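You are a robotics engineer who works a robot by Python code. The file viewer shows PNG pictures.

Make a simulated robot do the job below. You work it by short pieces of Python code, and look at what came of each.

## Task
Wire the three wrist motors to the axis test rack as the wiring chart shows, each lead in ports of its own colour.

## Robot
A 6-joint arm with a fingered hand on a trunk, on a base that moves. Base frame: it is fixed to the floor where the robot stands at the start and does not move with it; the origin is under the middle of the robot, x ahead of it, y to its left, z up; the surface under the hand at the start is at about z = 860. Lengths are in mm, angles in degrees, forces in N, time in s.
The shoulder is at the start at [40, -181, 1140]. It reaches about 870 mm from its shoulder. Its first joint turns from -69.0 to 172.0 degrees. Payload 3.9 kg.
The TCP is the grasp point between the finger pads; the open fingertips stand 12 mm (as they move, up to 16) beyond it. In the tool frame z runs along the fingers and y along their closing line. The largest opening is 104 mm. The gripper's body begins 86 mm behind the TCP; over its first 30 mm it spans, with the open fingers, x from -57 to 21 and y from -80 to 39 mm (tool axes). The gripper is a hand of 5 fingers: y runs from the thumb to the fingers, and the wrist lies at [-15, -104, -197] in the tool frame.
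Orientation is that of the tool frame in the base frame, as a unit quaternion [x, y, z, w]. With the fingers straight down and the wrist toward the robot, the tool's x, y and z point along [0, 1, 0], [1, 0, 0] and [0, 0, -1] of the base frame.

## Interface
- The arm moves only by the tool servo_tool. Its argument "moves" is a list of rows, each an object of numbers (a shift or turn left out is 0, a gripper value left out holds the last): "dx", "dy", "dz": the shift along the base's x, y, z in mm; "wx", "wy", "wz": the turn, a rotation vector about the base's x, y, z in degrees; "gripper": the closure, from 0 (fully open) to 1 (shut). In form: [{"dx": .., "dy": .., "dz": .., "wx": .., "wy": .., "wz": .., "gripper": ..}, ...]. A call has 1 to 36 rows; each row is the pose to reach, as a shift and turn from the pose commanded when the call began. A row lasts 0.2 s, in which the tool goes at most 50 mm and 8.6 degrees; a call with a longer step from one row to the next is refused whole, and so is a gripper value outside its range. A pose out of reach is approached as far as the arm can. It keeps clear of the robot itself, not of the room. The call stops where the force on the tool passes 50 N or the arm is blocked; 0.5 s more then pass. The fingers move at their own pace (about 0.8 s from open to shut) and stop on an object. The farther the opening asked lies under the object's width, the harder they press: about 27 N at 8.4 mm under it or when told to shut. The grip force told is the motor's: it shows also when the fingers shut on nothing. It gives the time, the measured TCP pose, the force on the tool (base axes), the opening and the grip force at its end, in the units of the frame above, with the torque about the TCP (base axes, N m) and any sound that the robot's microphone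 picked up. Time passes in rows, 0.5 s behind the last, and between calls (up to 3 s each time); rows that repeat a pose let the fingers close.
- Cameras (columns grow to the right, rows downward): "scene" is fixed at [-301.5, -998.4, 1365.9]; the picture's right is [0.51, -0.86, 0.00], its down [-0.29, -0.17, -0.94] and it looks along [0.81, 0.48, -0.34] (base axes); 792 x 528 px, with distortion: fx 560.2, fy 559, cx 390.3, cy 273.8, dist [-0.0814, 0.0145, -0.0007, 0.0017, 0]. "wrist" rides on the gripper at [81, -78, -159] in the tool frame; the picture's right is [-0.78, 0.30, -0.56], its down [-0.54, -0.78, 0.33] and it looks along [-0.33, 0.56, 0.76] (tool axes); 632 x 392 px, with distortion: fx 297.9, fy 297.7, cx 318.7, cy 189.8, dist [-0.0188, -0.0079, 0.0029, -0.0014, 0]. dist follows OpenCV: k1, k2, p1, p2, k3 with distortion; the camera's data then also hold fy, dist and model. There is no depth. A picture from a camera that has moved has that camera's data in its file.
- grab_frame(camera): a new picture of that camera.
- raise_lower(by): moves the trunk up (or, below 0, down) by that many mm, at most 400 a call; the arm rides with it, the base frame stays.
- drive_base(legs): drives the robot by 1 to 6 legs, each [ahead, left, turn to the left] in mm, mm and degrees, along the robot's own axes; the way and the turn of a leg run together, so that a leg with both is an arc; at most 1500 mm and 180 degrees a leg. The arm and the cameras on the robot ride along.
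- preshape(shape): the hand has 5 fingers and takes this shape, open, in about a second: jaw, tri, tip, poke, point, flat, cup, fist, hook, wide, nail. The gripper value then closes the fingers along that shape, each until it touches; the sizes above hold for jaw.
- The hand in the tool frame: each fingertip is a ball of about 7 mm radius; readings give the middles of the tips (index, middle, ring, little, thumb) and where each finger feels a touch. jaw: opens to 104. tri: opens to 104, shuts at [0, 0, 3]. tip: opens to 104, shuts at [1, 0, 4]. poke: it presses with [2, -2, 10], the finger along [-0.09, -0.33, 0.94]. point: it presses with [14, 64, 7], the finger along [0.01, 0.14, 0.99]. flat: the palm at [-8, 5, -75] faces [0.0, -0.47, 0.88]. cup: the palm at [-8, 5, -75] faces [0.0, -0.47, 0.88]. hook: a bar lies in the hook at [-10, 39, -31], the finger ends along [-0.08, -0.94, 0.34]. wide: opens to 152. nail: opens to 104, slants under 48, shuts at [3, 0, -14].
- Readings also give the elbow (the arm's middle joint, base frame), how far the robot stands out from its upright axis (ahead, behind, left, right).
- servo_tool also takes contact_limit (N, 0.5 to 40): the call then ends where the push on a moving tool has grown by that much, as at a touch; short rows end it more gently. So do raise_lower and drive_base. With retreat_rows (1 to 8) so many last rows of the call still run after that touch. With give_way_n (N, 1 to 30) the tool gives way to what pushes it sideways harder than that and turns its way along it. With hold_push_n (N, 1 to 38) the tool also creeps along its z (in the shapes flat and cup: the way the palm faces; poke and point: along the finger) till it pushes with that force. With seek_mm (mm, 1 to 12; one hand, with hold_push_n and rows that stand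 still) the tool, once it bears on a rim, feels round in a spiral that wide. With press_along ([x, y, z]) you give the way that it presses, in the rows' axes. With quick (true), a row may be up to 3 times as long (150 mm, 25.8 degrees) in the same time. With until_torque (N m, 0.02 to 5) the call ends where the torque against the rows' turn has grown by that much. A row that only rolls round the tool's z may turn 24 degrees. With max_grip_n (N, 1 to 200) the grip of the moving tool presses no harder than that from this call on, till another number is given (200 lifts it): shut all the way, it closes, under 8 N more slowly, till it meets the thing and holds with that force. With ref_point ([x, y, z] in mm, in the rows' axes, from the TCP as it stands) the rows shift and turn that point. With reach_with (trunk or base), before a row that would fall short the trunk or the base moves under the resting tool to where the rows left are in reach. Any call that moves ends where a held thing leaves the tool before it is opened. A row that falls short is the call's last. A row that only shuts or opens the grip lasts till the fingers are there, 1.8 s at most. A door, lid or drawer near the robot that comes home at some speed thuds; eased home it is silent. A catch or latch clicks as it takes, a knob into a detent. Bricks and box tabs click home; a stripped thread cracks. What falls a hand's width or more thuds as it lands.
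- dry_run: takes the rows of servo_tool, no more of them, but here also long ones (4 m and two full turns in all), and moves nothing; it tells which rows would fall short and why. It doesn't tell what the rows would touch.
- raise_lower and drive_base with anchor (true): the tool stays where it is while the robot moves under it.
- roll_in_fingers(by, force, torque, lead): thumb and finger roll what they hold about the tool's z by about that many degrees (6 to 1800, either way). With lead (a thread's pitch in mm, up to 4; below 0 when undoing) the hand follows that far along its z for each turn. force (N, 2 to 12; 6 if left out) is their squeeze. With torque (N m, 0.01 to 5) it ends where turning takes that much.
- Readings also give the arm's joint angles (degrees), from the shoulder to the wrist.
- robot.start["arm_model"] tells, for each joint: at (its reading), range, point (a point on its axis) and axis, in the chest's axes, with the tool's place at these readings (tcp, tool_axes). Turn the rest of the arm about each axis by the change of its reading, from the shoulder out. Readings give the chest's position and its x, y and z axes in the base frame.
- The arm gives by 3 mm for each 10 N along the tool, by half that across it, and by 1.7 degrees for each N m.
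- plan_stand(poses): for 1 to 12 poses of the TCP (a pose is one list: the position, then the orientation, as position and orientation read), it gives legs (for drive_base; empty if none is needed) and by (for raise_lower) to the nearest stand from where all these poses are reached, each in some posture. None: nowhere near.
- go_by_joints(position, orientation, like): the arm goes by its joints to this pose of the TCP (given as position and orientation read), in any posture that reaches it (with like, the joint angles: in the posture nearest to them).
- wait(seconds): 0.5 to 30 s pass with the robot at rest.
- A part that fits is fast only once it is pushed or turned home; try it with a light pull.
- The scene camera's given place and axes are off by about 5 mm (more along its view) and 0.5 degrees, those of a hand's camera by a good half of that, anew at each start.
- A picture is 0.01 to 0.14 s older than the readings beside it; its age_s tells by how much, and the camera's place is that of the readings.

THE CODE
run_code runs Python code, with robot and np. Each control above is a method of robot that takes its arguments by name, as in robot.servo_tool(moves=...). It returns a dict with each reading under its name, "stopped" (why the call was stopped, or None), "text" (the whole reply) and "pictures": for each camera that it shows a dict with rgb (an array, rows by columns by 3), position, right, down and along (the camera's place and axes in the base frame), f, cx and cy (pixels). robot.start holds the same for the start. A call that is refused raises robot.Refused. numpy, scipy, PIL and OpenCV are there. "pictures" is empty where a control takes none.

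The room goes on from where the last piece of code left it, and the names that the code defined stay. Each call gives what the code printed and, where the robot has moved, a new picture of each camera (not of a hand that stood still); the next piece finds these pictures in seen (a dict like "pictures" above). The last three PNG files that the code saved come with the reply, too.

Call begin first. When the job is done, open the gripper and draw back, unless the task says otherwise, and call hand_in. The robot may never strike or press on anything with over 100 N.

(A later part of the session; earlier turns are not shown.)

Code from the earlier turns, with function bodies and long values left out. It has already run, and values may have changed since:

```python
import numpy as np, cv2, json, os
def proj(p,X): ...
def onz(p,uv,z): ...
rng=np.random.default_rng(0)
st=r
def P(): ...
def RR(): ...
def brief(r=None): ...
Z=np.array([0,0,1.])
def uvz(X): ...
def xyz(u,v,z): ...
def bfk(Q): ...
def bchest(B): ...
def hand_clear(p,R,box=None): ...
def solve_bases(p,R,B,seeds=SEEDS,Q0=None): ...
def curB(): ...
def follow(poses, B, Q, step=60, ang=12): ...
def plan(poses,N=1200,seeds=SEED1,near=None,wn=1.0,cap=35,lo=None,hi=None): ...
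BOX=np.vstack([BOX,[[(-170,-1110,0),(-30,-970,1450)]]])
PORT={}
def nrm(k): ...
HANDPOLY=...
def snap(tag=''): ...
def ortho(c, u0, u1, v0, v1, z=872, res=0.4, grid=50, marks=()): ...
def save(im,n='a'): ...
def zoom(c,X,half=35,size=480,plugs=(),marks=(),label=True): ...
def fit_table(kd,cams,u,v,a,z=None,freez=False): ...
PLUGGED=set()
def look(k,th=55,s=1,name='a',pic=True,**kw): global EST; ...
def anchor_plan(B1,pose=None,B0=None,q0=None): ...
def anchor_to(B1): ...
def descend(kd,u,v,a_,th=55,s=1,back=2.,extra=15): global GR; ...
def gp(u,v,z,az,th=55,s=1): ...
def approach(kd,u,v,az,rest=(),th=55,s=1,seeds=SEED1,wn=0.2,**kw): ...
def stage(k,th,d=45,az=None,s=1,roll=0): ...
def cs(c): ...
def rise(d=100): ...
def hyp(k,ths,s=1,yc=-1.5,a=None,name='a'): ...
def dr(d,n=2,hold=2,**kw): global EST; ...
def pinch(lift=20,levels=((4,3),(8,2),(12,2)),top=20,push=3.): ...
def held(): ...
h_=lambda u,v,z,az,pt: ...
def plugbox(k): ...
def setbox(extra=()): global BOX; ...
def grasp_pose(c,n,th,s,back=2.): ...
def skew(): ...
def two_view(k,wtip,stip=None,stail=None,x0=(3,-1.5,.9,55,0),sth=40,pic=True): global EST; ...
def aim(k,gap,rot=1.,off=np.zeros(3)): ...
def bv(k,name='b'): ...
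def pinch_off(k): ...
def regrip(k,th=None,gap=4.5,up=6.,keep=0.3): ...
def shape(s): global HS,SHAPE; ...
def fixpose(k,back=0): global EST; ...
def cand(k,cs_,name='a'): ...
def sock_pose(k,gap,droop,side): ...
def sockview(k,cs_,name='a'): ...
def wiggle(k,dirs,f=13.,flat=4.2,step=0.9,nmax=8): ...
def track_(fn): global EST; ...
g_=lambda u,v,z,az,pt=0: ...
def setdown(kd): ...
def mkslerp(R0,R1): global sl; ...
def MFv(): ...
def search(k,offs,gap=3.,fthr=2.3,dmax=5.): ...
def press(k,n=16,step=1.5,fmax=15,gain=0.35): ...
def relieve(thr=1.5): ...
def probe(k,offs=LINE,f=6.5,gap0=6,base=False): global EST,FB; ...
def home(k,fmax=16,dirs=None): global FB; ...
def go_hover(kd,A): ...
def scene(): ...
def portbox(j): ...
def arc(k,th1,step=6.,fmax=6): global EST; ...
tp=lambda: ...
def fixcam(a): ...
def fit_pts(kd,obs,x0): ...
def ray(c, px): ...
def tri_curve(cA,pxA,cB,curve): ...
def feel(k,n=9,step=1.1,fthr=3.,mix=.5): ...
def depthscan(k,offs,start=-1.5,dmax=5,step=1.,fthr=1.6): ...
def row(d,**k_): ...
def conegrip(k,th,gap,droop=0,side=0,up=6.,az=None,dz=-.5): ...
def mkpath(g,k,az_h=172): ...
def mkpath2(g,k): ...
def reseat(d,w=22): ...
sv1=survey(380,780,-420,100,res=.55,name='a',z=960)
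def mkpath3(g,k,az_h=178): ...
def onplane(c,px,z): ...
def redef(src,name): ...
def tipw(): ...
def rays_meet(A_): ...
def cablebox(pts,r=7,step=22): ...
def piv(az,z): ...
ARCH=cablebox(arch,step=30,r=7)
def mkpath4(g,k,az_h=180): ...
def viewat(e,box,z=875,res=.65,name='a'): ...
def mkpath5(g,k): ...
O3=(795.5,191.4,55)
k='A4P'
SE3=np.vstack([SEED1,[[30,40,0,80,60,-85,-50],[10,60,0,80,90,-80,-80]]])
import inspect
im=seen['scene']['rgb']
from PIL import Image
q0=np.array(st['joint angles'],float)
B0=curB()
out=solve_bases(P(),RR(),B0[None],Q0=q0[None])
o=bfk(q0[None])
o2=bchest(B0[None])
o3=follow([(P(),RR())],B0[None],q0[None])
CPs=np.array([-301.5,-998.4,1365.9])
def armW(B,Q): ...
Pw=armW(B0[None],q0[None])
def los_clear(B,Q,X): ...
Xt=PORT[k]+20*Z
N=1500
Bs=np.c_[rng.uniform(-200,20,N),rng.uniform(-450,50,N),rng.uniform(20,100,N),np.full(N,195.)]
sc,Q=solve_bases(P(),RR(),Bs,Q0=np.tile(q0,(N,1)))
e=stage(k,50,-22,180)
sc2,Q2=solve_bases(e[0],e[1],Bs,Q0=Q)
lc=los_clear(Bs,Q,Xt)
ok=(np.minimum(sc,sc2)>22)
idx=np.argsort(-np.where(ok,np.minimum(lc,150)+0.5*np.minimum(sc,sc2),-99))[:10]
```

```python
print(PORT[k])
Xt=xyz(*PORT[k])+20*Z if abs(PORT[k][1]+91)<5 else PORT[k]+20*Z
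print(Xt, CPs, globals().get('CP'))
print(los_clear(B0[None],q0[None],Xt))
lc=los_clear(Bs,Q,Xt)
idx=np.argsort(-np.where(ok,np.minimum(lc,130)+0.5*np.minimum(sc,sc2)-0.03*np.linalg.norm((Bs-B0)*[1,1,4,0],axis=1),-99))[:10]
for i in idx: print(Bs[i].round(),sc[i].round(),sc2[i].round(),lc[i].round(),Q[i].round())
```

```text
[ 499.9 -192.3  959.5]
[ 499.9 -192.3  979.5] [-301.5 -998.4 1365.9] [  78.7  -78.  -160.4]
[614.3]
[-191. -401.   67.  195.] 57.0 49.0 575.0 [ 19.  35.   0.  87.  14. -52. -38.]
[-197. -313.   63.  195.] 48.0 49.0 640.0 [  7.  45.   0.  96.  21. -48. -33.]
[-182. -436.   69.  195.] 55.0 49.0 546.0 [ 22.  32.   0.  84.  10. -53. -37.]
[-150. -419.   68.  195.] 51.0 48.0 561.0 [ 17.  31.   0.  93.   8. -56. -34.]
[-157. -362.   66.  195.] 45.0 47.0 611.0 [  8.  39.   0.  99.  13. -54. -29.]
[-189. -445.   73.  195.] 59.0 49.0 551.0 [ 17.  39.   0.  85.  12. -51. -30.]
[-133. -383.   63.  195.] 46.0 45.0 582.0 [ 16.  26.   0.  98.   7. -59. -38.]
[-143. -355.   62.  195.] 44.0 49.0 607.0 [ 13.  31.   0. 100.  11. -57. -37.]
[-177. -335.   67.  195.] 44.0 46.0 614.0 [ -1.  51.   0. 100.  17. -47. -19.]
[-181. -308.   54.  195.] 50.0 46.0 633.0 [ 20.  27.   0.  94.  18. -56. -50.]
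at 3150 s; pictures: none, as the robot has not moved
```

```python
def los_clear(B,Q,X):
    Pw=armW(B,Q); d=(X-CPs)/np.linalg.norm(X-CPs)
    out=np.full(len(B),999.)
    for a_,b_ in [(0,1),(1,2),(2,3),(3,4)]:
        for t in np.linspace(0,1,6):
            Y=Pw[:,a_]*(1-t)+Pw[:,b_]*t-CPs
            dd=np.linalg.norm(Y-np.outer(Y@d,d),axis=1)
            out=np.minimum(out,dd)
    return out
print(los_clear(B0[None],q0[None],Xt))
lc=los_clear(Bs,Q,Xt)
idx=np.argsort(-np.where(ok,np.minimum(lc,110)+0.5*np.minimum(sc,sc2)-0.03*np.linalg.norm((Bs-B0)*[1,1,4,0],axis=1),-99))[:10]
for i in idx: print(Bs[i].round(),sc[i].round(),sc2[i].round(),lc[i].round(),Q[i].round(), anchor_plan(Bs[i])[0].round())
```

```text
[37.3]
[-178. -318.   50.  195.] 42.0 40.0 115.0 [ 25.  19.   0.  90.  15. -57. -56.] 38.0
[-196. -276.   47.  195.] 44.0 41.0 122.0 [ 26.  21.   0.  89.  20. -57. -60.] 31.0
[-175. -286.   48.  195.] 43.0 40.0 116.0 [ 23.  20.   0.  93.  17. -58. -57.] 33.0
[-184. -210.   42.  195.] 47.0 44.0 123.0 [ 21.  24.   0.  96.  26. -58. -62.] 25.0
[-189. -326.   49.  195.] 40.0 37.0 121.0 [ 29.  17.   0.  85.  14. -56. -59.] 40.0
[-176. -192.   40.  195.] 46.0 43.0 123.0 [ 20.  24.   0.  98.  27. -59. -63.] 23.0
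[-181. -308.   54.  195.] 50.0 46.0 105.0 [ 20.  27.   0.  94.  18. -56. -50.] 42.0
[-159. -298.   47.  195.] 38.0 36.0 118.0 [ 24.  15.   0.  94.  14. -60. -59.] 31.0
[-194. -327.   48.  195.] 37.0 36.0 124.0 [ 31.  14.   0.  82.  14. -56. -62.] 37.0
[-166. -320.   47.  195.] 37.0 34.0 119.0 [ 27.  14.   0.  90.  12. -59. -59.] 37.0
at 3150 s; pictures: none, as the robot has not moved
```

```python
anchor_to(np.array([-186,-280,46,195.]))
look(k,50,pic=False); hyp(k,(40,50,60),yc=None)
```

```text
anchor score 30.2 1 ((3,), (2,), (0, 1)) [ 25.8  18.5   0.   90.   18.4 -57.9 -60.8]
base [-186.4 -283.2   46.1  196.2] drift [1.9 1.3 0.4] q [25.4, 17.9, 0.0, 91.3, 16.7, -58.7, -60.1] w 15.0
fit [ 3.9 -1.8  1.  50.2  0.1] tip-port uvz [ 0.  -1.8 36.1] axis err [-0.2 -2.3  0. ]
40 [ 4.  -1.5  0.9 40.2  4.8]
50 [ 3.9 -1.8  1.  50.2  0.1]
60 [ 4.9 -2.2  1.1 59.7 -3.3]
at 3155 s; pictures: scene, wrist, a.png
```

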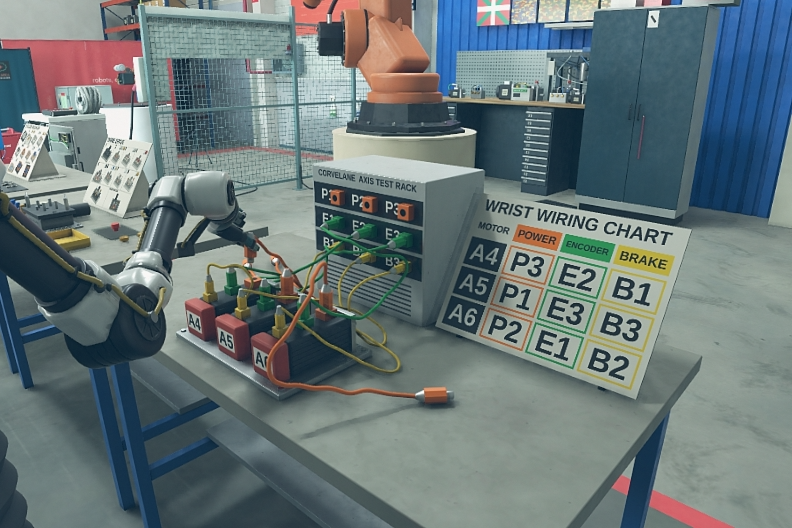

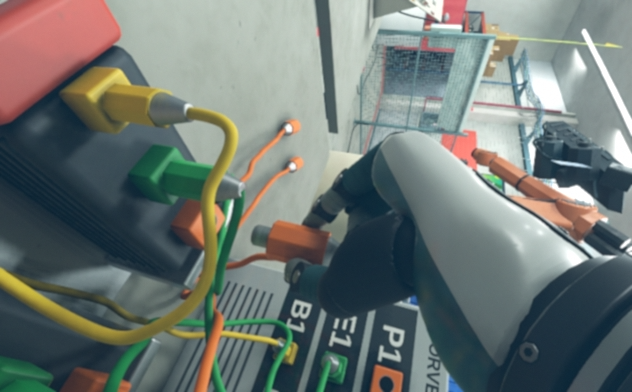

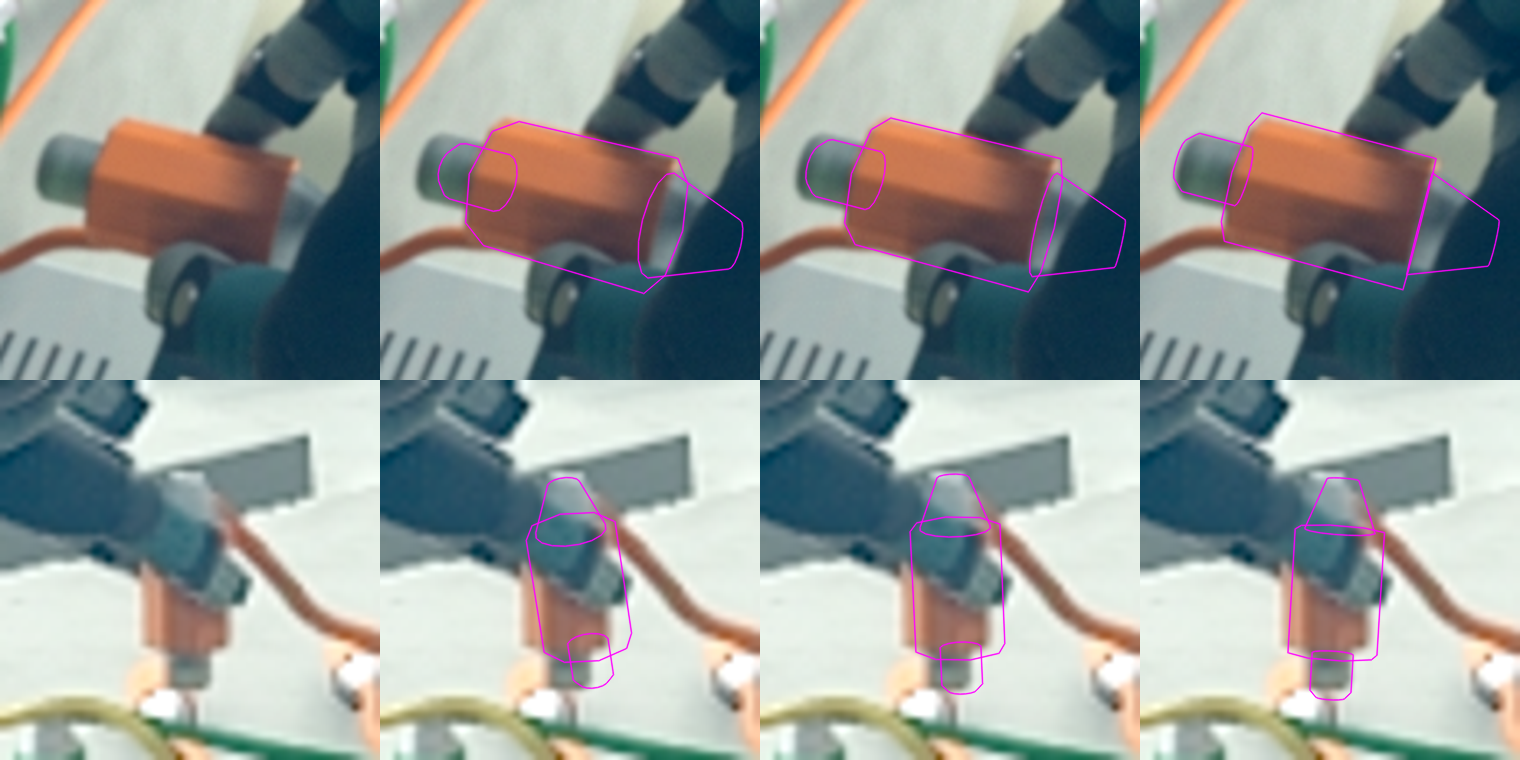

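```python
two_view(k,(44,167),(189,303),(186,97),x0=(4.5,-2,1.0,55,-2),sth=6)
```

```text
fit [ 3.9 -1.5 -0.4 56.6 -5.9 -0.4 -0.4] res [ 0.2 -0.   0.6  1.4  0.7 -0.3 -0.3  0.7 -1.4  0.3 -0.6 -1.2 -0.8]
at 3155 s; pictures: a.png
```

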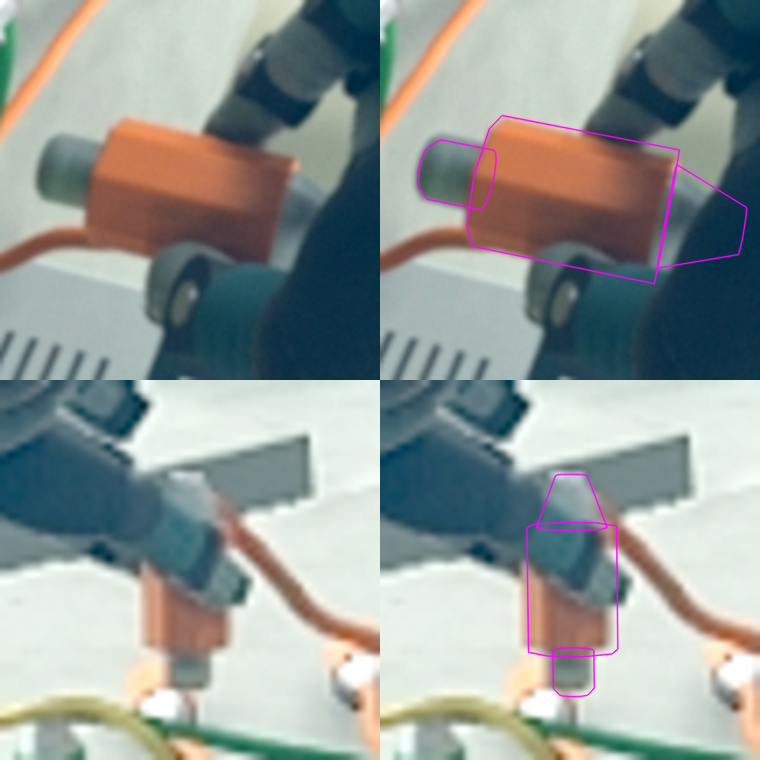

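```python
aim(k,6,rot=0.75); fixpose(k); bv(k); brief()
```

```text
aim rot [ 4.4 -6.5 -0. ] shift [  5.2   5.  -30.7]
pnp ['A4P'] shift uvz [0.2 0.6 2.2] [0.02, -0.01, 0.0] res 0.2
no fix
p [499.3, -190.7, 1002.9] F [0.31, 0.11, -0.11] T [-0.01, 0.02, 0.02] w 15.0 gf 14.0 q [20.0, 16.5, 0.0, 89.0, 14.4, -43.6, -61.2] 
   > touch: [[0.9, 10.8, 5.5], -, -, -, [1.7, -13.6, 2.6]]
at 3157 s; pictures: scene, wrist, b.png
```

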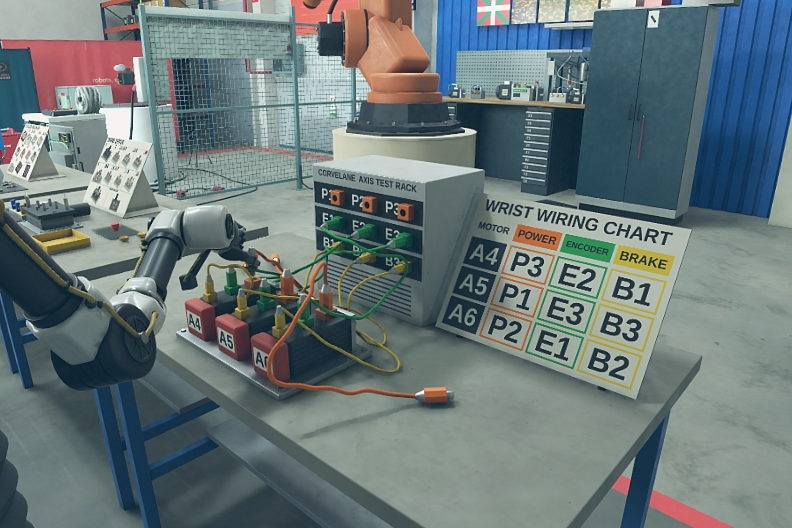

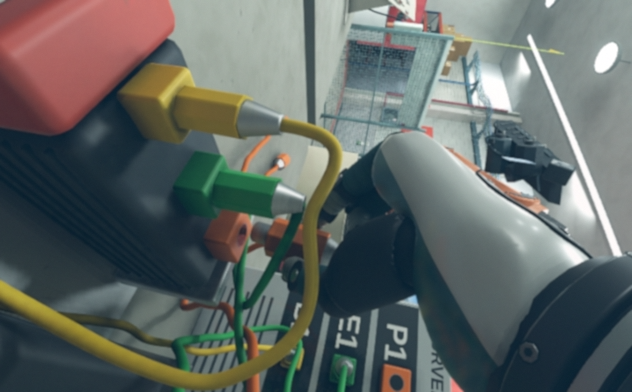

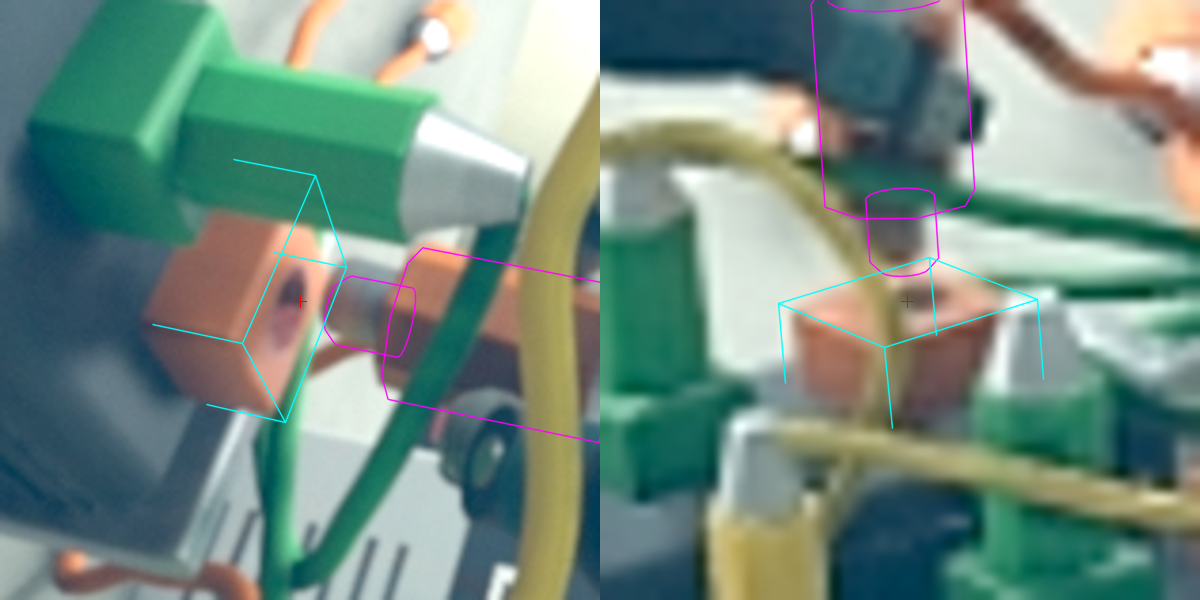

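```python
dr(xyz(1.0,-1.0,0)-xyz(0,0,0)-2*Z)
r=probe(k,[(0,0),(1.8,0),(-1.8,0),(0,1.8),(0,-1.8)],gap0=6,base=True); print(r); brief(); bv(k)
```

```text
off (0, 0) [0.2, 0.4, 1.0, 2.3] lat [-0.6 -0.1  0. ]
True
0.5:3.7(-0.1,-0.1) 0.8:3.9(-0.8,0.4) 2.7:5.0(-0.6,0.2) 4.4:4.6(-0.6,1.0) 4.8:5.5(-0.8,1.3) 6.0:6.7(-0.5,0.8)
['touch: [[0.9, 12.6, 5.2], -, -, -, [-1.9, -12.5, 3.2]]']
True
p [499.3, -191.5, 986.9] F [-0.02, 1.04, 6.2] T [0.01, 0.0, 0.01] w 14.5 gf 14.2 q [19.2, 16.1, 0.0, 86.9, 14.6, -40.5, -61.9] 
   > touch: [[0.9, 12.6, 5.2], -, -, -, [-1.9, -12.5, 3.2]]
at 3169 s; pictures: scene, wrist, b.png
```

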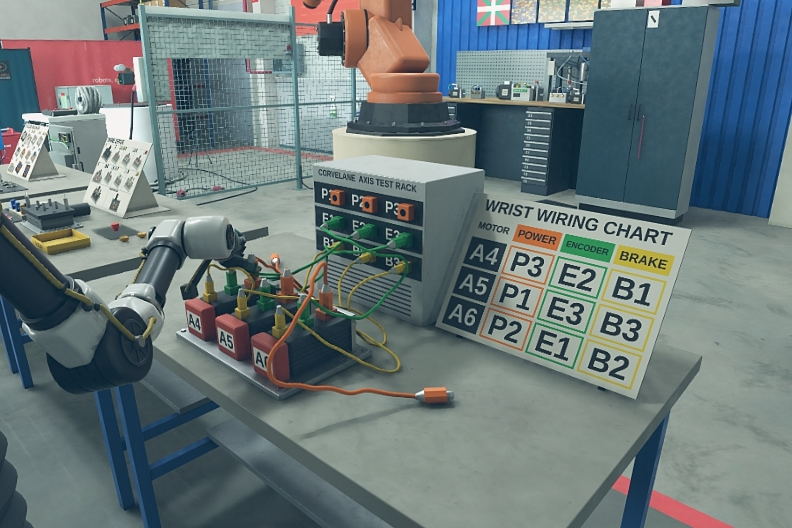

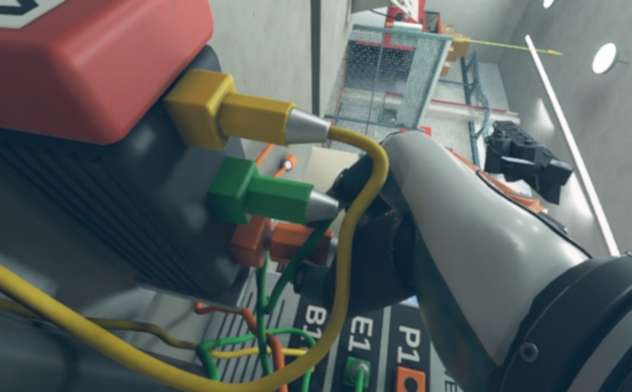

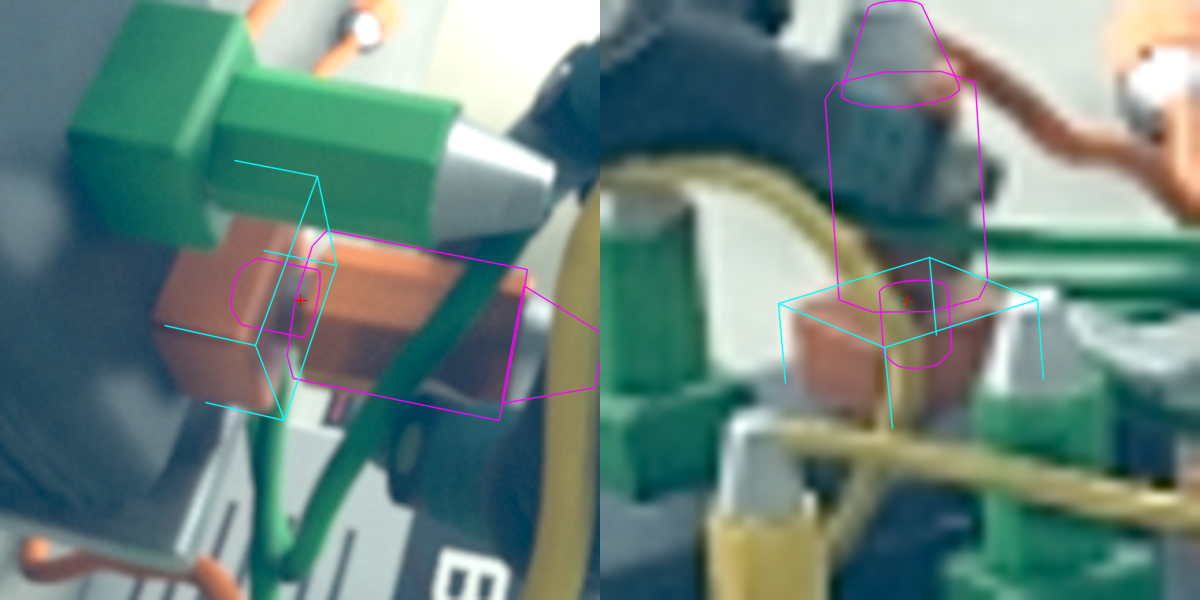

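```python
sockview(k,[(1,0,0),(3,0,0),(5,0,0)])
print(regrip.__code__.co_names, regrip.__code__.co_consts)
```

```text
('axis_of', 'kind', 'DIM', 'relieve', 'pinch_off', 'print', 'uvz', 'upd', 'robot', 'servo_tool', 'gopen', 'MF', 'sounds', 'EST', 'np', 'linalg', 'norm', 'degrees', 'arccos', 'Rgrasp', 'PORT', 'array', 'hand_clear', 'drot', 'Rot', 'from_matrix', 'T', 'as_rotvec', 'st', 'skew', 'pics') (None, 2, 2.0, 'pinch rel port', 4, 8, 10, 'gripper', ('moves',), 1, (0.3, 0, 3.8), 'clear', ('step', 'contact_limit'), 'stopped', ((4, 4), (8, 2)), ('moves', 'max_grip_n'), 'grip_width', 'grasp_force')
at 3169 s; pictures: a.png
```

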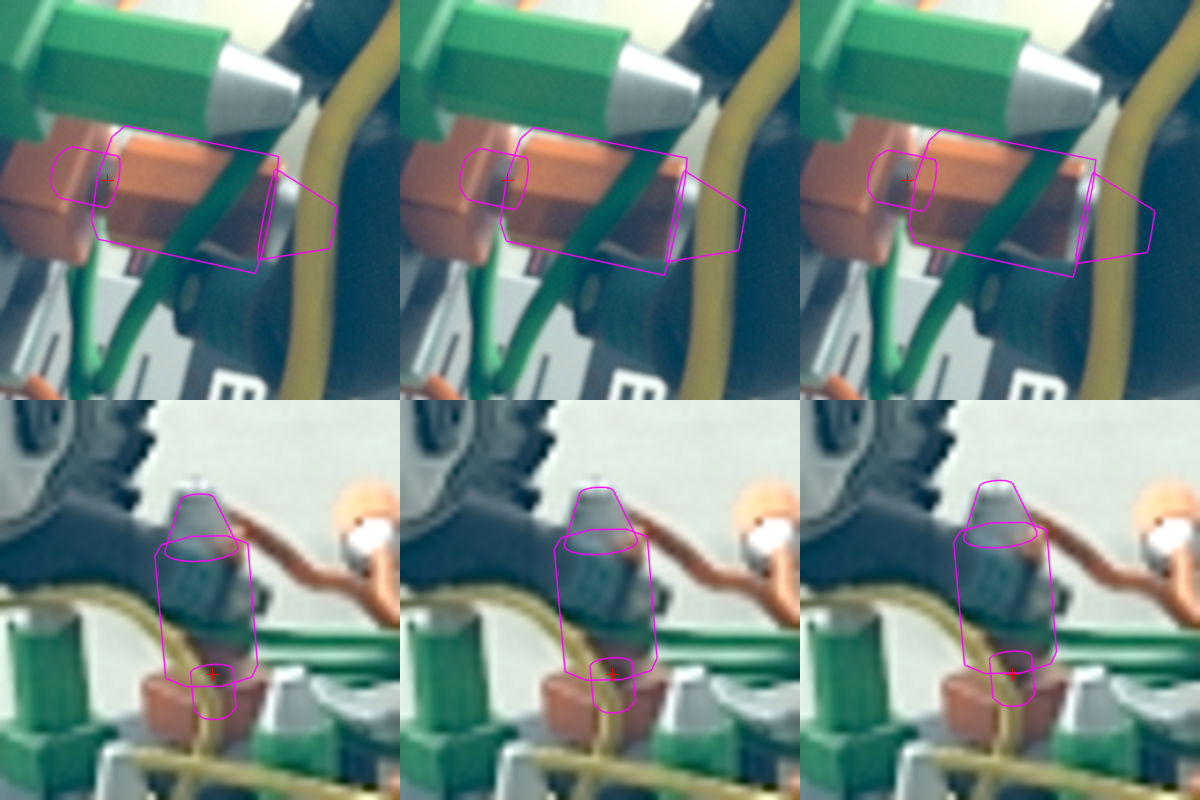

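```python
regrip(k,th=52,gap=2.8,up=6,keep=.5); brief()
```

```text
pinch rel port [ 3.2  2.  25. ]
[0.  0.3 0.6] []
clear (np.float64(1.3960214056936682), 0)
[-0.1 -0.2 -0.1] None
4 9.4 4.3 [-0.1  0.4  0.6] [ 1.1 24.8  0.8] [ 0.4 -2.2  3.7]
8 9.6 5.2 [-0.5  0.6  2. ] [ 1.  23.3  1. ] [ 0.5 -1.5  3.6]
p [495.3, -191.3, 1009.1] F [-0.36, 0.67, 1.99] T [0.06, -0.01, 0.0] w 9.6 gf 5.2 q [21.9, 18.0, 0.0, 90.1, 18.8, -51.2, -65.8] 
   > touch: [[1.4, 7.0, 5.7], -, -, -, [-0.3, -7.8, 6.3]]
at 3179 s; pictures: scene, wrist, a.png
```

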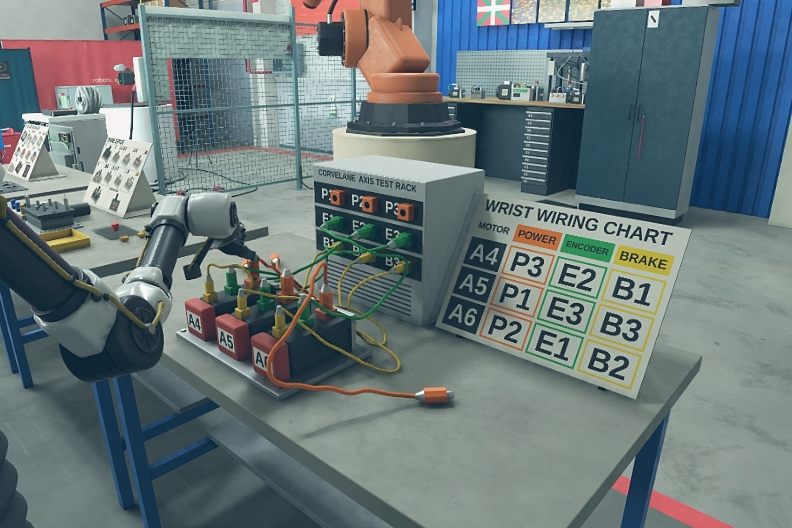

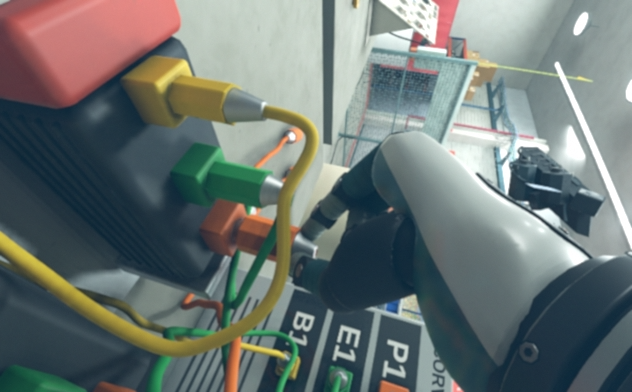

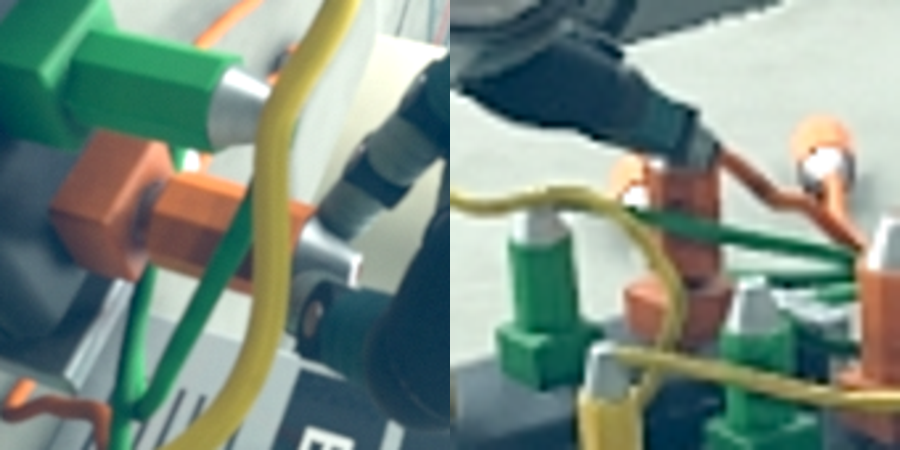

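```python
r=home(k,fmax=19); print(r); brief()
```

```text
[-0.3  0.2  2. ] [ 1.  23.3  1. ] [ 0.5 -1.5  3.6]
0.2:3.5(0.2,0.0) -0.9:4.7(0.0,-0.1) -0.6:5.3(0.2,0.1) 0.7:7.1(-0.4,0.4) 1.0:8.3(-0.4,0.6) 1.4:9.3(-0.5,0.3) 2.0:10.8(-0.4,0.7) 2.5:12.2(-1.2,1.1) 3.0:13.1(-0.7,0.9) 8.2:10.8(-1.1,0.2) ['heard: snap']
[ 2.8 24.2  1.2] [ 0.  -0.3  3.5] ['touch: [[1.7, 8.1, 6.8], -, -, -, [0.5, -7.9, 5.9]]']
[-0.2  0.1  0.5] []
p [447.8, -185.1, 1044.9] F [0.04, 0.36, 0.39] T [-0.01, 0.01, -0.02] w 42.2 gf 0.0 q [17.6, 15.7, 0.0, 104.1, 13.8, -60.3, -61.4] 
True
p [447.8, -185.1, 1044.9] F [0.04, 0.36, 0.39] T [-0.01, 0.01, -0.02] w 42.2 gf 0.0 q [17.6, 15.7, 0.0, 104.1, 13.8, -60.3, -61.4]
at 3197 s; pictures: scene, wrist, a.png
```

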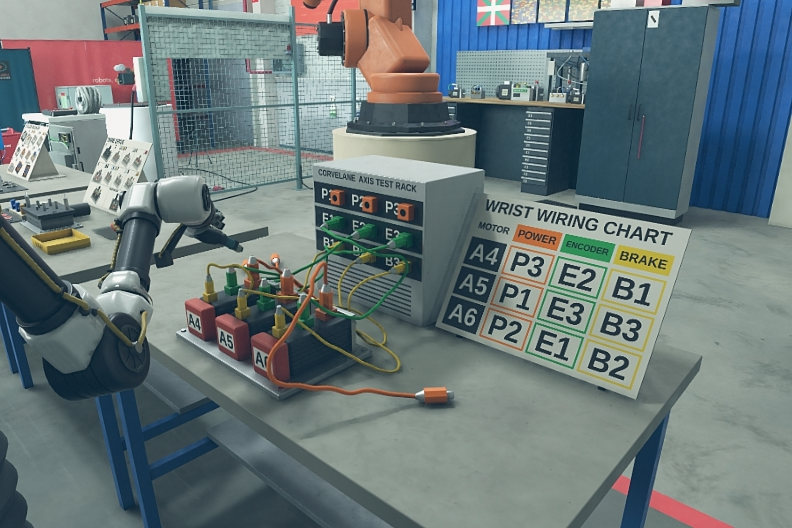

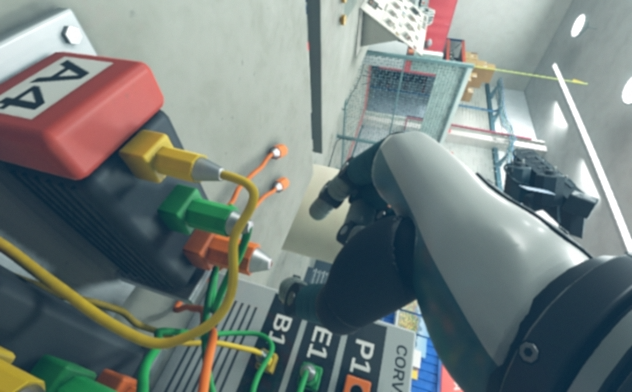

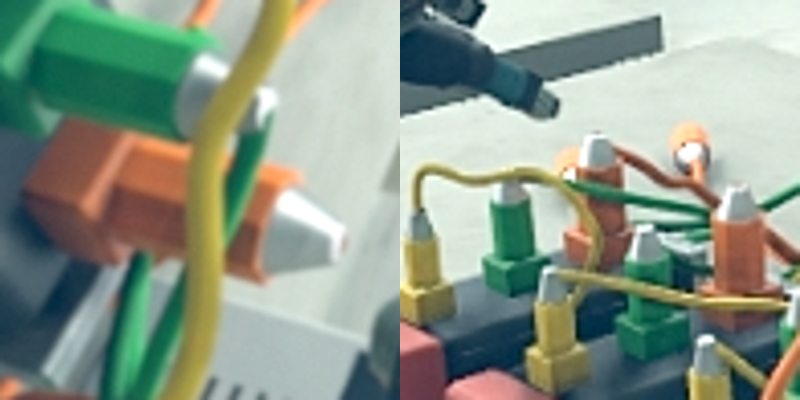

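```python
print(PLUGGED)
print(uvz(sv1['tcp']), sv1['R'].round(2), sv1.keys())
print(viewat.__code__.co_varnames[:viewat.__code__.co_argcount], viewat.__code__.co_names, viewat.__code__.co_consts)
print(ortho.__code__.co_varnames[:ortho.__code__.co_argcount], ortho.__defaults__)
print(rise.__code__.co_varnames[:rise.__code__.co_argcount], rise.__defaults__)
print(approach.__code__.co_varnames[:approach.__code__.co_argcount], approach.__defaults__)
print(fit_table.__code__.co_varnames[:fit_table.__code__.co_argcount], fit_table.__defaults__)
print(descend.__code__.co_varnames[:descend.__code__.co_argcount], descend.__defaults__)
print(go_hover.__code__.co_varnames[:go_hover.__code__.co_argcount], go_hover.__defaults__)
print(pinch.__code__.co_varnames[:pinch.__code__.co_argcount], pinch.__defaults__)
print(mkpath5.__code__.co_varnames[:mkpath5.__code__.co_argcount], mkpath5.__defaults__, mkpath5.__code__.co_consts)
```

```text
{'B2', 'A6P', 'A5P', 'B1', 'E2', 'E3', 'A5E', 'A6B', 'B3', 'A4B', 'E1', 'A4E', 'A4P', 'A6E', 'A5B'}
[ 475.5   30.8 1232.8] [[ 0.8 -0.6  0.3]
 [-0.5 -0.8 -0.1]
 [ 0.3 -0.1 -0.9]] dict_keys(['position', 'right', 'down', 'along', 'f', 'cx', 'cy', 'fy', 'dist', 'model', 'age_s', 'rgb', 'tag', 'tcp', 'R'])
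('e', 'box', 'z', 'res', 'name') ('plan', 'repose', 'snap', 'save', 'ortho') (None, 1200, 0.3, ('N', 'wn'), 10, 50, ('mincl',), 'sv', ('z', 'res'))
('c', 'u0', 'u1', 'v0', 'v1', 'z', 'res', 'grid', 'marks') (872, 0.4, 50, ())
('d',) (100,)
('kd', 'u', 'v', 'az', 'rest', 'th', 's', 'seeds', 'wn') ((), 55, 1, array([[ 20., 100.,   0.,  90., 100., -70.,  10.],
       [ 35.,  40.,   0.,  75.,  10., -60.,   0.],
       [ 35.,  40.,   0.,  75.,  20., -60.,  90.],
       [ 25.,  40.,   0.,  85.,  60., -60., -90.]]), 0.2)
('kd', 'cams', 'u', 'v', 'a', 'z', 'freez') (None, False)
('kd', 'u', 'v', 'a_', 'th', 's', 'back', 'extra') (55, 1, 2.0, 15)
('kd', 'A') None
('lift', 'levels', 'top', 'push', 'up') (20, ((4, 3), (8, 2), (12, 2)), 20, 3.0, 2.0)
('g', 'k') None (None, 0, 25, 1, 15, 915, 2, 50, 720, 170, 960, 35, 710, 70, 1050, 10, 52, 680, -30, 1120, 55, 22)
at 3197 s; pictures: none, as the robot has not moved
```

```python
c=sv1; t=(872-c['position'][2])/c['along'][2]; hit=uvz(np.array(c['position'])+t*np.array(c['along'])); print(hit, uvz(np.array(c['position'])))
setbox([ARCH] if not isinstance(ARCH,list) else ARCH) if False else None
print(type(ARCH), np.shape(ARCH), np.shape(BOX))
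rise(120); brief()
```

```text
[ 359.8 -201.6  872. ] [ 516.    86.9 1415.6]
<class 'list'> (19, 2, 3) (43, 2, 3)
path score 34.3 endq [ 29.9  18.5   0.  109.7  17.1 -77.9 -59. ] hand clear [57.  4.]
p [447.7, -184.6, 1165.5] F [0.1, -0.9, 0.1] T [0.02, 0.01, -0.01] w 42.2 gf 0.0 q [29.7, 18.1, 0.0, 111.3, 16.4, -79.2, -58.9]
at 3198 s; pictures: scene, wrist
```

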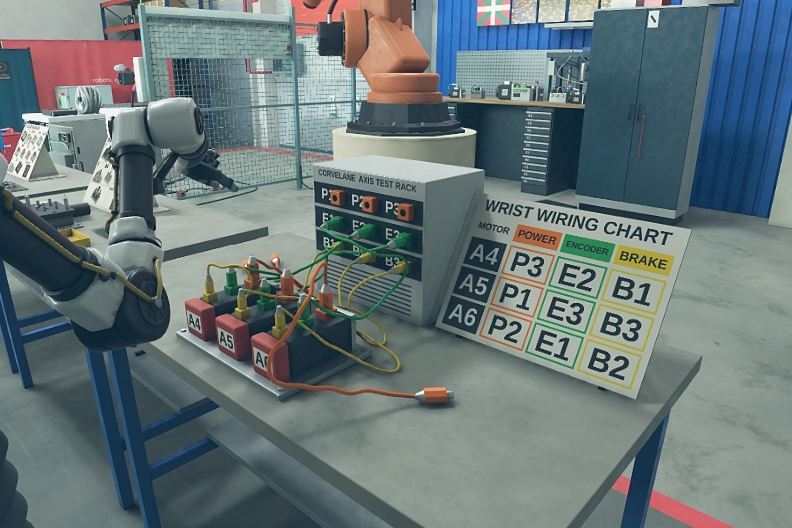

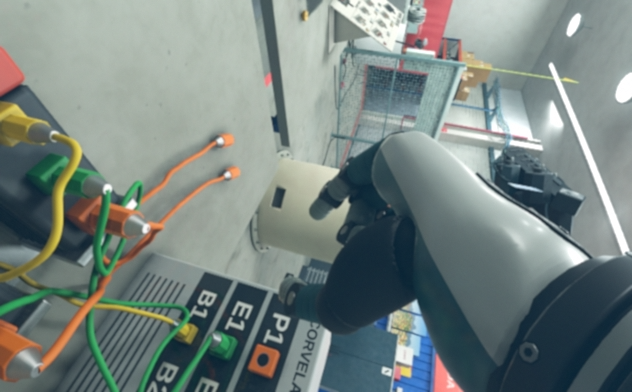

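```python
pts=[xyz(795,191,872),xyz(800,290,872),xyz(665,-70,872),xyz(700,100,872),xyz(600,-90,950),xyz(740,330,872)]
def camat(p,R):
    c=dict(sv1); dp=p-sv1['tcp']; c['position']=np.array(sv1['position'])+dp; return c
for du,dv,dz in [(100,150,0),(150,200,-50),(200,250,-50),(200,300,-80),(150,300,-80),(250,300,-80)]:
    c=camat(sv1['tcp']+xyz(du,dv,dz),sv1['R'])
    print(du,dv,dz,[tuple(np.round(proj(c,X)).astype(int).ravel().tolist()) for X in pts],[int(cv2.pointPolygonTest(HANDPOLY,tuple(map(float,np.ravel(proj(c,X)))),True)) for X in pts])
```

```text
100 150 0 [(112, 320), (92, 398), (219, 175), (188, 260), (255, 148), (134, 429)] [-170, -217, -90, -94, -75, -201]
150 200 -50 [(147, 279), (128, 356), (247, 143), (220, 223), (285, 112), (172, 388)] [-133, -165, -84, -71, -73, -145]
200 250 -50 [(188, 247), (174, 314), (272, 125), (252, 198), (311, 96), (216, 343)] [-94, -108, -72, -51, -70, -83]
200 300 -80 [(190, 210), (176, 274), (274, 97), (254, 165), (313, 66), (218, 303)] [-104, -104, -91, -65, -93, -63]
150 300 -80 [(155, 209), (137, 274), (250, 94), (225, 163), (287, 61), (180, 304)] [-136, -143, -110, -91, -112, -101]
250 300 -80 [(223, 211), (213, 274), (298, 101), (282, 168), (337, 70), (254, 302)] [-75, -67, -74, -41, -75, -28]
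at 3198 s; pictures: none, as the robot has not moved
```

```python
e=(sv1['tcp']+xyz(190,280,-70),sv1['R'])
SO=np.array([[70,5,0,45,-35,-95,92.]])
pl=plan([e],N=1200,seeds=np.vstack([SO,SE3]) if 'SE3' in globals() else SO,wn=0.3)
print(pl)
```

```text
stand [ 11.9 822.6  25.5 132.6] score 30.4 q0 [-25.3 116.6   0.   75.4  83.3 -79.7 141.1] q1 [-25.3 116.6   0.   75.4  83.3 -79.7 141.1]
(array([ 11.9, 822.6,  25.5, 132.6]), array([-25.3, 116.6,   0. ,  75.4,  83.3, -79.7, 141.1]), np.float64(30.37625152015093))
at 3198 s; pictures: none, as the robot has not moved
```

```python
for du,dv,dz in [(190,280,-70),(130,250,-50),(100,200,-30)]:
    e=(sv1['tcp']+xyz(du,dv,dz),sv1['R'])
    pl=plan([e],N=1200,seeds=SO,wn=0.1,lo=np.array([-200,-400,-40,-60]),hi=np.array([20,450,100,195]))
```

```text
stand [-144.3  440.4   50.5  195. ] score 12.7 q0 [  75.1   37.9    0.    19.   -29.4 -102.3  127.1] q1 [  75.1   37.9    0.    19.   -29.4 -102.3  127.1]
stand [-103.9  397.8  100.   -31.7] score 17.1 q0 [ 152.2   78.8    0.    52.  -103.3  -97.9   74.6] q1 [ 152.2   78.8    0.    52.  -103.3  -97.9   74.6]
stand [-176.6  450.    81.4  -37.1] score 14.8 q0 [ 151.2   70.7    0.    30.5  -96.1 -100.2   82. ] q1 [ 151.2   70.7    0.    30.5  -96.1 -100.2   82. ]
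at 3198 s; pictures: none, as the robot has not moved
```

```python
a=snap('wrist') if False else None
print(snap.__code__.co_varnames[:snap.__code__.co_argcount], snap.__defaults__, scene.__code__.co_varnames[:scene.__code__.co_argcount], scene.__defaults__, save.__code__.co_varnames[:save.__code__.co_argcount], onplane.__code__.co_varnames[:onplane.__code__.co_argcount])
a=snap('sv'); s_=scene()
for px in [(226,140),(233,173)]:
    print(uvz(onz(a,px,873)) if True else 0)
o=ortho(a,560,950,-120,400,z=873,res=0.6)
save(o,'o') if False else Image.fromarray(o).save('o.png')
```

```text
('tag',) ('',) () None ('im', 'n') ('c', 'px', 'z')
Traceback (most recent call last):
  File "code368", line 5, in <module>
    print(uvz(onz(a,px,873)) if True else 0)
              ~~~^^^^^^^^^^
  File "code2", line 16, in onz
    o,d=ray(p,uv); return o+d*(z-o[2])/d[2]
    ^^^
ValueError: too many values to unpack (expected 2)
at 3198 s; pictures: none, as the robot has not moved
```

```python
for px in [(226,140),(233,173)]:
    print(onplane(a,px,873))
for px in [(249,261),(275,259)]:
    print(onplane(s_,px,873))
o=ortho(a,560,950,-120,400,z=873,res=0.6)
save(o,'o')
```

```text
[737.9  65.8 873. ]
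[820.3  35.6 873. ]
[767.3  87.2 873. ]
[818.3  36.7 873. ]
at 3198 s; pictures: o.png
```

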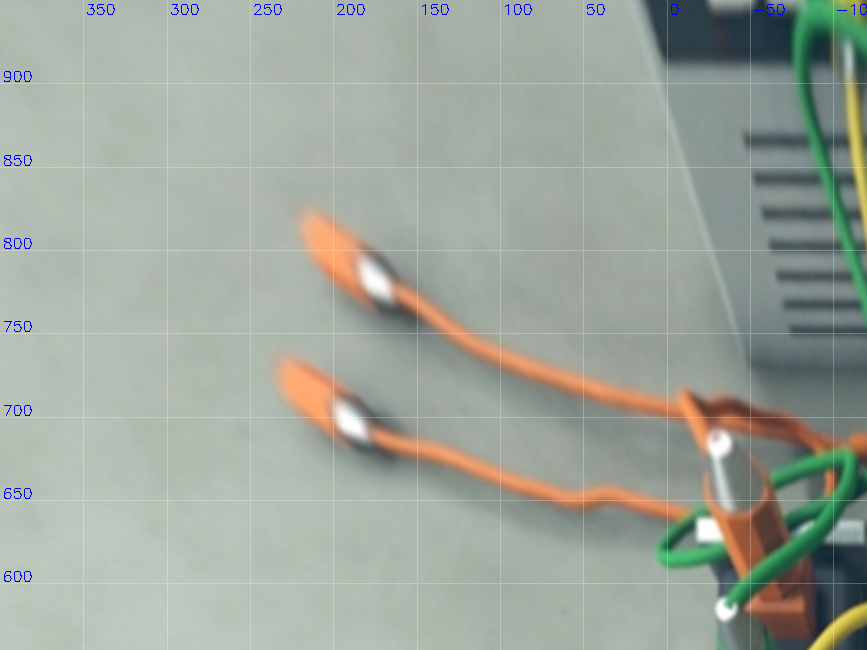

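```python
k='P1'
setbox()
for th in (45,55,65):
  for roll in (0,45,-45,90,-90):
    e=stage(k,th,-15,roll=roll)
    print(th,roll,uvz(e[0]).round(),'toolz',uvz(e[1][:,2]).round(2),'tooly',uvz(e[1][:,1]).round(2),hand_clear(*e))
```

```text
45 0 [ 704. -133. 1109.] toolz [ 0.7 -0.  -0.7] tooly [-0. -1.  0.] (np.float64(25.778343055202285), 4)
45 45 [ 704. -135. 1108.] toolz [ 0.7  0.5 -0.5] tooly [-0.  -0.7 -0.7] (np.float64(26.009809380852566), 0)
45 -45 [ 704. -132. 1108.] toolz [ 0.7 -0.5 -0.5] tooly [-0.  -0.7  0.7] (np.float64(25.656811058165324), 4)
45 90 [ 703. -136. 1106.] toolz [ 0.7  0.7 -0. ] tooly [-0. -0. -1.] (np.float64(8.569226033249677), 4)
45 -90 [ 704. -131. 1106.] toolz [ 0.7 -0.7 -0. ] tooly [-0. -0.  1.] (np.float64(7.198083224680957), 0)
55 0 [ 704. -133. 1109.] toolz [ 0.6 -0.  -0.8] tooly [-0. -1.  0.] (np.float64(22.92171579994327), 4)
55 45 [ 704. -135. 1108.] toolz [ 0.6  0.6 -0.6] tooly [-0.  -0.7 -0.7] (np.float64(24.000679110374946), 0)
55 -45 [ 704. -131. 1108.] toolz [ 0.6 -0.6 -0.6] tooly [-0.  -0.7  0.7] (np.float64(23.35224895952966), 4)
55 90 [ 704. -136. 1106.] toolz [ 0.6  0.8 -0. ] tooly [-0. -0. -1.] (np.float64(9.2858488732939), 4)
55 -90 [ 704. -130. 1106.] toolz [ 0.6 -0.8 -0. ] tooly [-0. -0.  1.] (np.float64(7.875049505181721), 0)
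65 0 [ 705. -133. 1110.] toolz [ 0.4 -0.  -0.9] tooly [-0. -1.  0.] (np.float64(19.825805167116094), 4)
65 45 [ 704. -136. 1109.] toolz [ 0.4  0.6 -0.6] tooly [-0.  -0.7 -0.7] (np.float64(21.683723182232715), 0)
65 -45 [ 705. -131. 1109.] toolz [ 0.4 -0.6 -0.6] tooly [-0.  -0.7  0.7] (np.float64(20.795070583198207), 4)
65 90 [ 704. -137. 1106.] toolz [ 0.4  0.9 -0. ] tooly [-0. -0. -1.] (np.float64(6.597522878998472), 7)
65 -90 [ 705. -130. 1106.] toolz [ 0.4 -0.9 -0. ] tooly [-0. -0.  1.] (np.float64(8.613499116378968), 0)
at 3198 s; pictures: none, as the robot has not moved
```

```python
lo_=np.array([-200,-500,-40,-60]); hi_=np.array([20,500,100,195])
pl0=plan([stage(k,55,30),stage(k,55,-15)],N=1200,seeds=SE3,wn=0.05,lo=lo_,hi=hi_)
pl1=plan([stage(k,55,30),stage(k,55,20,roll=45),stage(k,55,-15,roll=45)],N=1200,seeds=SE3,wn=0.05,lo=lo_,hi=hi_)
pl2=plan([stage(k,55,30),stage(k,55,20,roll=45),stage(k,55,20,roll=90),stage(k,55,-15,roll=90)],N=1200,seeds=SE3,wn=0.05,lo=lo_,hi=hi_)
pl3=plan([stage(k,55,20,roll=90),stage(k,55,-15,roll=90)],N=1200,seeds=SE3,wn=0.05,lo=lo_,hi=hi_)
pl4=plan([stage(k,55,30),stage(k,55,20,roll=-45),stage(k,55,-15,roll=-45)],N=1200,seeds=SE3,wn=0.05,lo=lo_,hi=hi_)
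```

```text
stand [ 20.  445.   12.5 195. ] score 41.8 q0 [ 29.3  49.    0.   70.4   5.8 -73.2 100.3] q1 [ 45.1  41.4   0.   51.6  -4.  -65.9  93.6]
stand [-157.2  -83.7   36.3  195. ] score 26.6 q0 [ 61.9  13.9   0.   33.5 -41.2 -84.8 126.9] q1 [ 64.9  26.8   0.   36.7   6.7 -76.8 128.4]
stand [-134.   -92.6   28.2  195. ] score 26.5 q0 [ 65.1   3.5   0.   28.5 -46.5 -83.6 129. ] q1 [ 56.4  29.5   0.   44.2  56.2 -67.5 129.1]
stand [ -86.6 -244.6   44.2  123.3] score 51.8 q0 [  29.3   53.6    0.    76.3 -110.7   60.   -23.9] q1 [  36.7   49.9    0.    65.7 -112.2   61.8  -32.1]
stand [ 12.1 432.9  14.9 194.3] score 40.6 q0 [ 25.3  52.3   0.   72.8   8.2 -74.4 104.2] q1 [ 32.8  36.2   0.   46.  -60.7 -53.7 118.2]
at 3198 s; pictures: none, as the robot has not moved
```

```python
setbox(cablebox([(528,-92,1015),(600,-80,990),(690,-40,900)])+cablebox([(528,-190,1020),(600,-130,1000),(680,-70,900)]) if False else None) if False else setbox()
print(O3)
A=approach('P',O3[0],O3[1],O3[2],rest=[gp(O3[0],O3[1],930,O3[2],50,1)],th=50,s=1,N=2500,seeds=SE3)
print(A)
```

```text
(795.5, 191.4, 55)
hand clear [10. 12.]
stand [-32.6 234.9  39.  107.2] score 49.3 q0 [ 34.9  37.5   0.   78.   11.9 -65.7  80.2] q1 [ 29.8  33.5   0.   69.1   7.9 -52.3  82.1]
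(array([-32.6, 234.9,  39. , 107.2]), array([ 34.9,  37.5,   0. ,  78. ,  11.9, -65.7,  80.2]), np.float64(49.309333280462525), (array([ 815.3,   31.1, 1025.8]), array([[ 0.6,  0.7,  0.5],
       [ 0.5, -0.7,  0.4],
       [ 0.6,  0. , -0.8]])), (array([795.5,  36.7, 915.8]), array([[ 0.6,  0.7,  0.5],
       [ 0.5, -0.7,  0.4],
       [ 0.6,  0. , -0.8]])))
at 3198 s; pictures: none, as the robot has not moved
```

```python
go_hover('P',A); brief(); print(curB())
```

```text
repose clear 54 ['D', 'J', 'H', 'T']
repose clear 54 ['D', 'J', 'H', 'T']
repose clear 41 ['J', 'D', 'H', 'T']
repose clear 41 ['J', 'D', 'H', 'T']
repose clear 51 ['J', 'D', 'H', 'T']
repose clear 51 ['J', 'D', 'H', 'T']
repose clear 87 ['J', 'D', 'H', 'T']
  q err 0.3
p [729.5, 48.7, 1245.5] F [0.16, 0.25, -0.26] T [-0.01, -0.02, 0.01] w 42.2 gf 0.1 q [52.9, 42.4, 0.0, 102.4, 16.8, -105.3, 78.4] 
base [-32.1 236.   39.1 104.6]
path score 11.3 endq [ 24.3  33.9   0.   74.6   6.9 -52.7  86. ] hand clear [50. 12.]
p [793.9, 37.7, 915.4] F [0.31, -0.01, 0.15] T [0.01, 0.01, 0.01] w 45.6 gf 0.0 q [22.7, 34.3, 0.0, 77.4, 6.2, -54.0, 87.1] 
[-32.1 236.   39.1 104.6]
at 3218 s; pictures: scene, wrist
```

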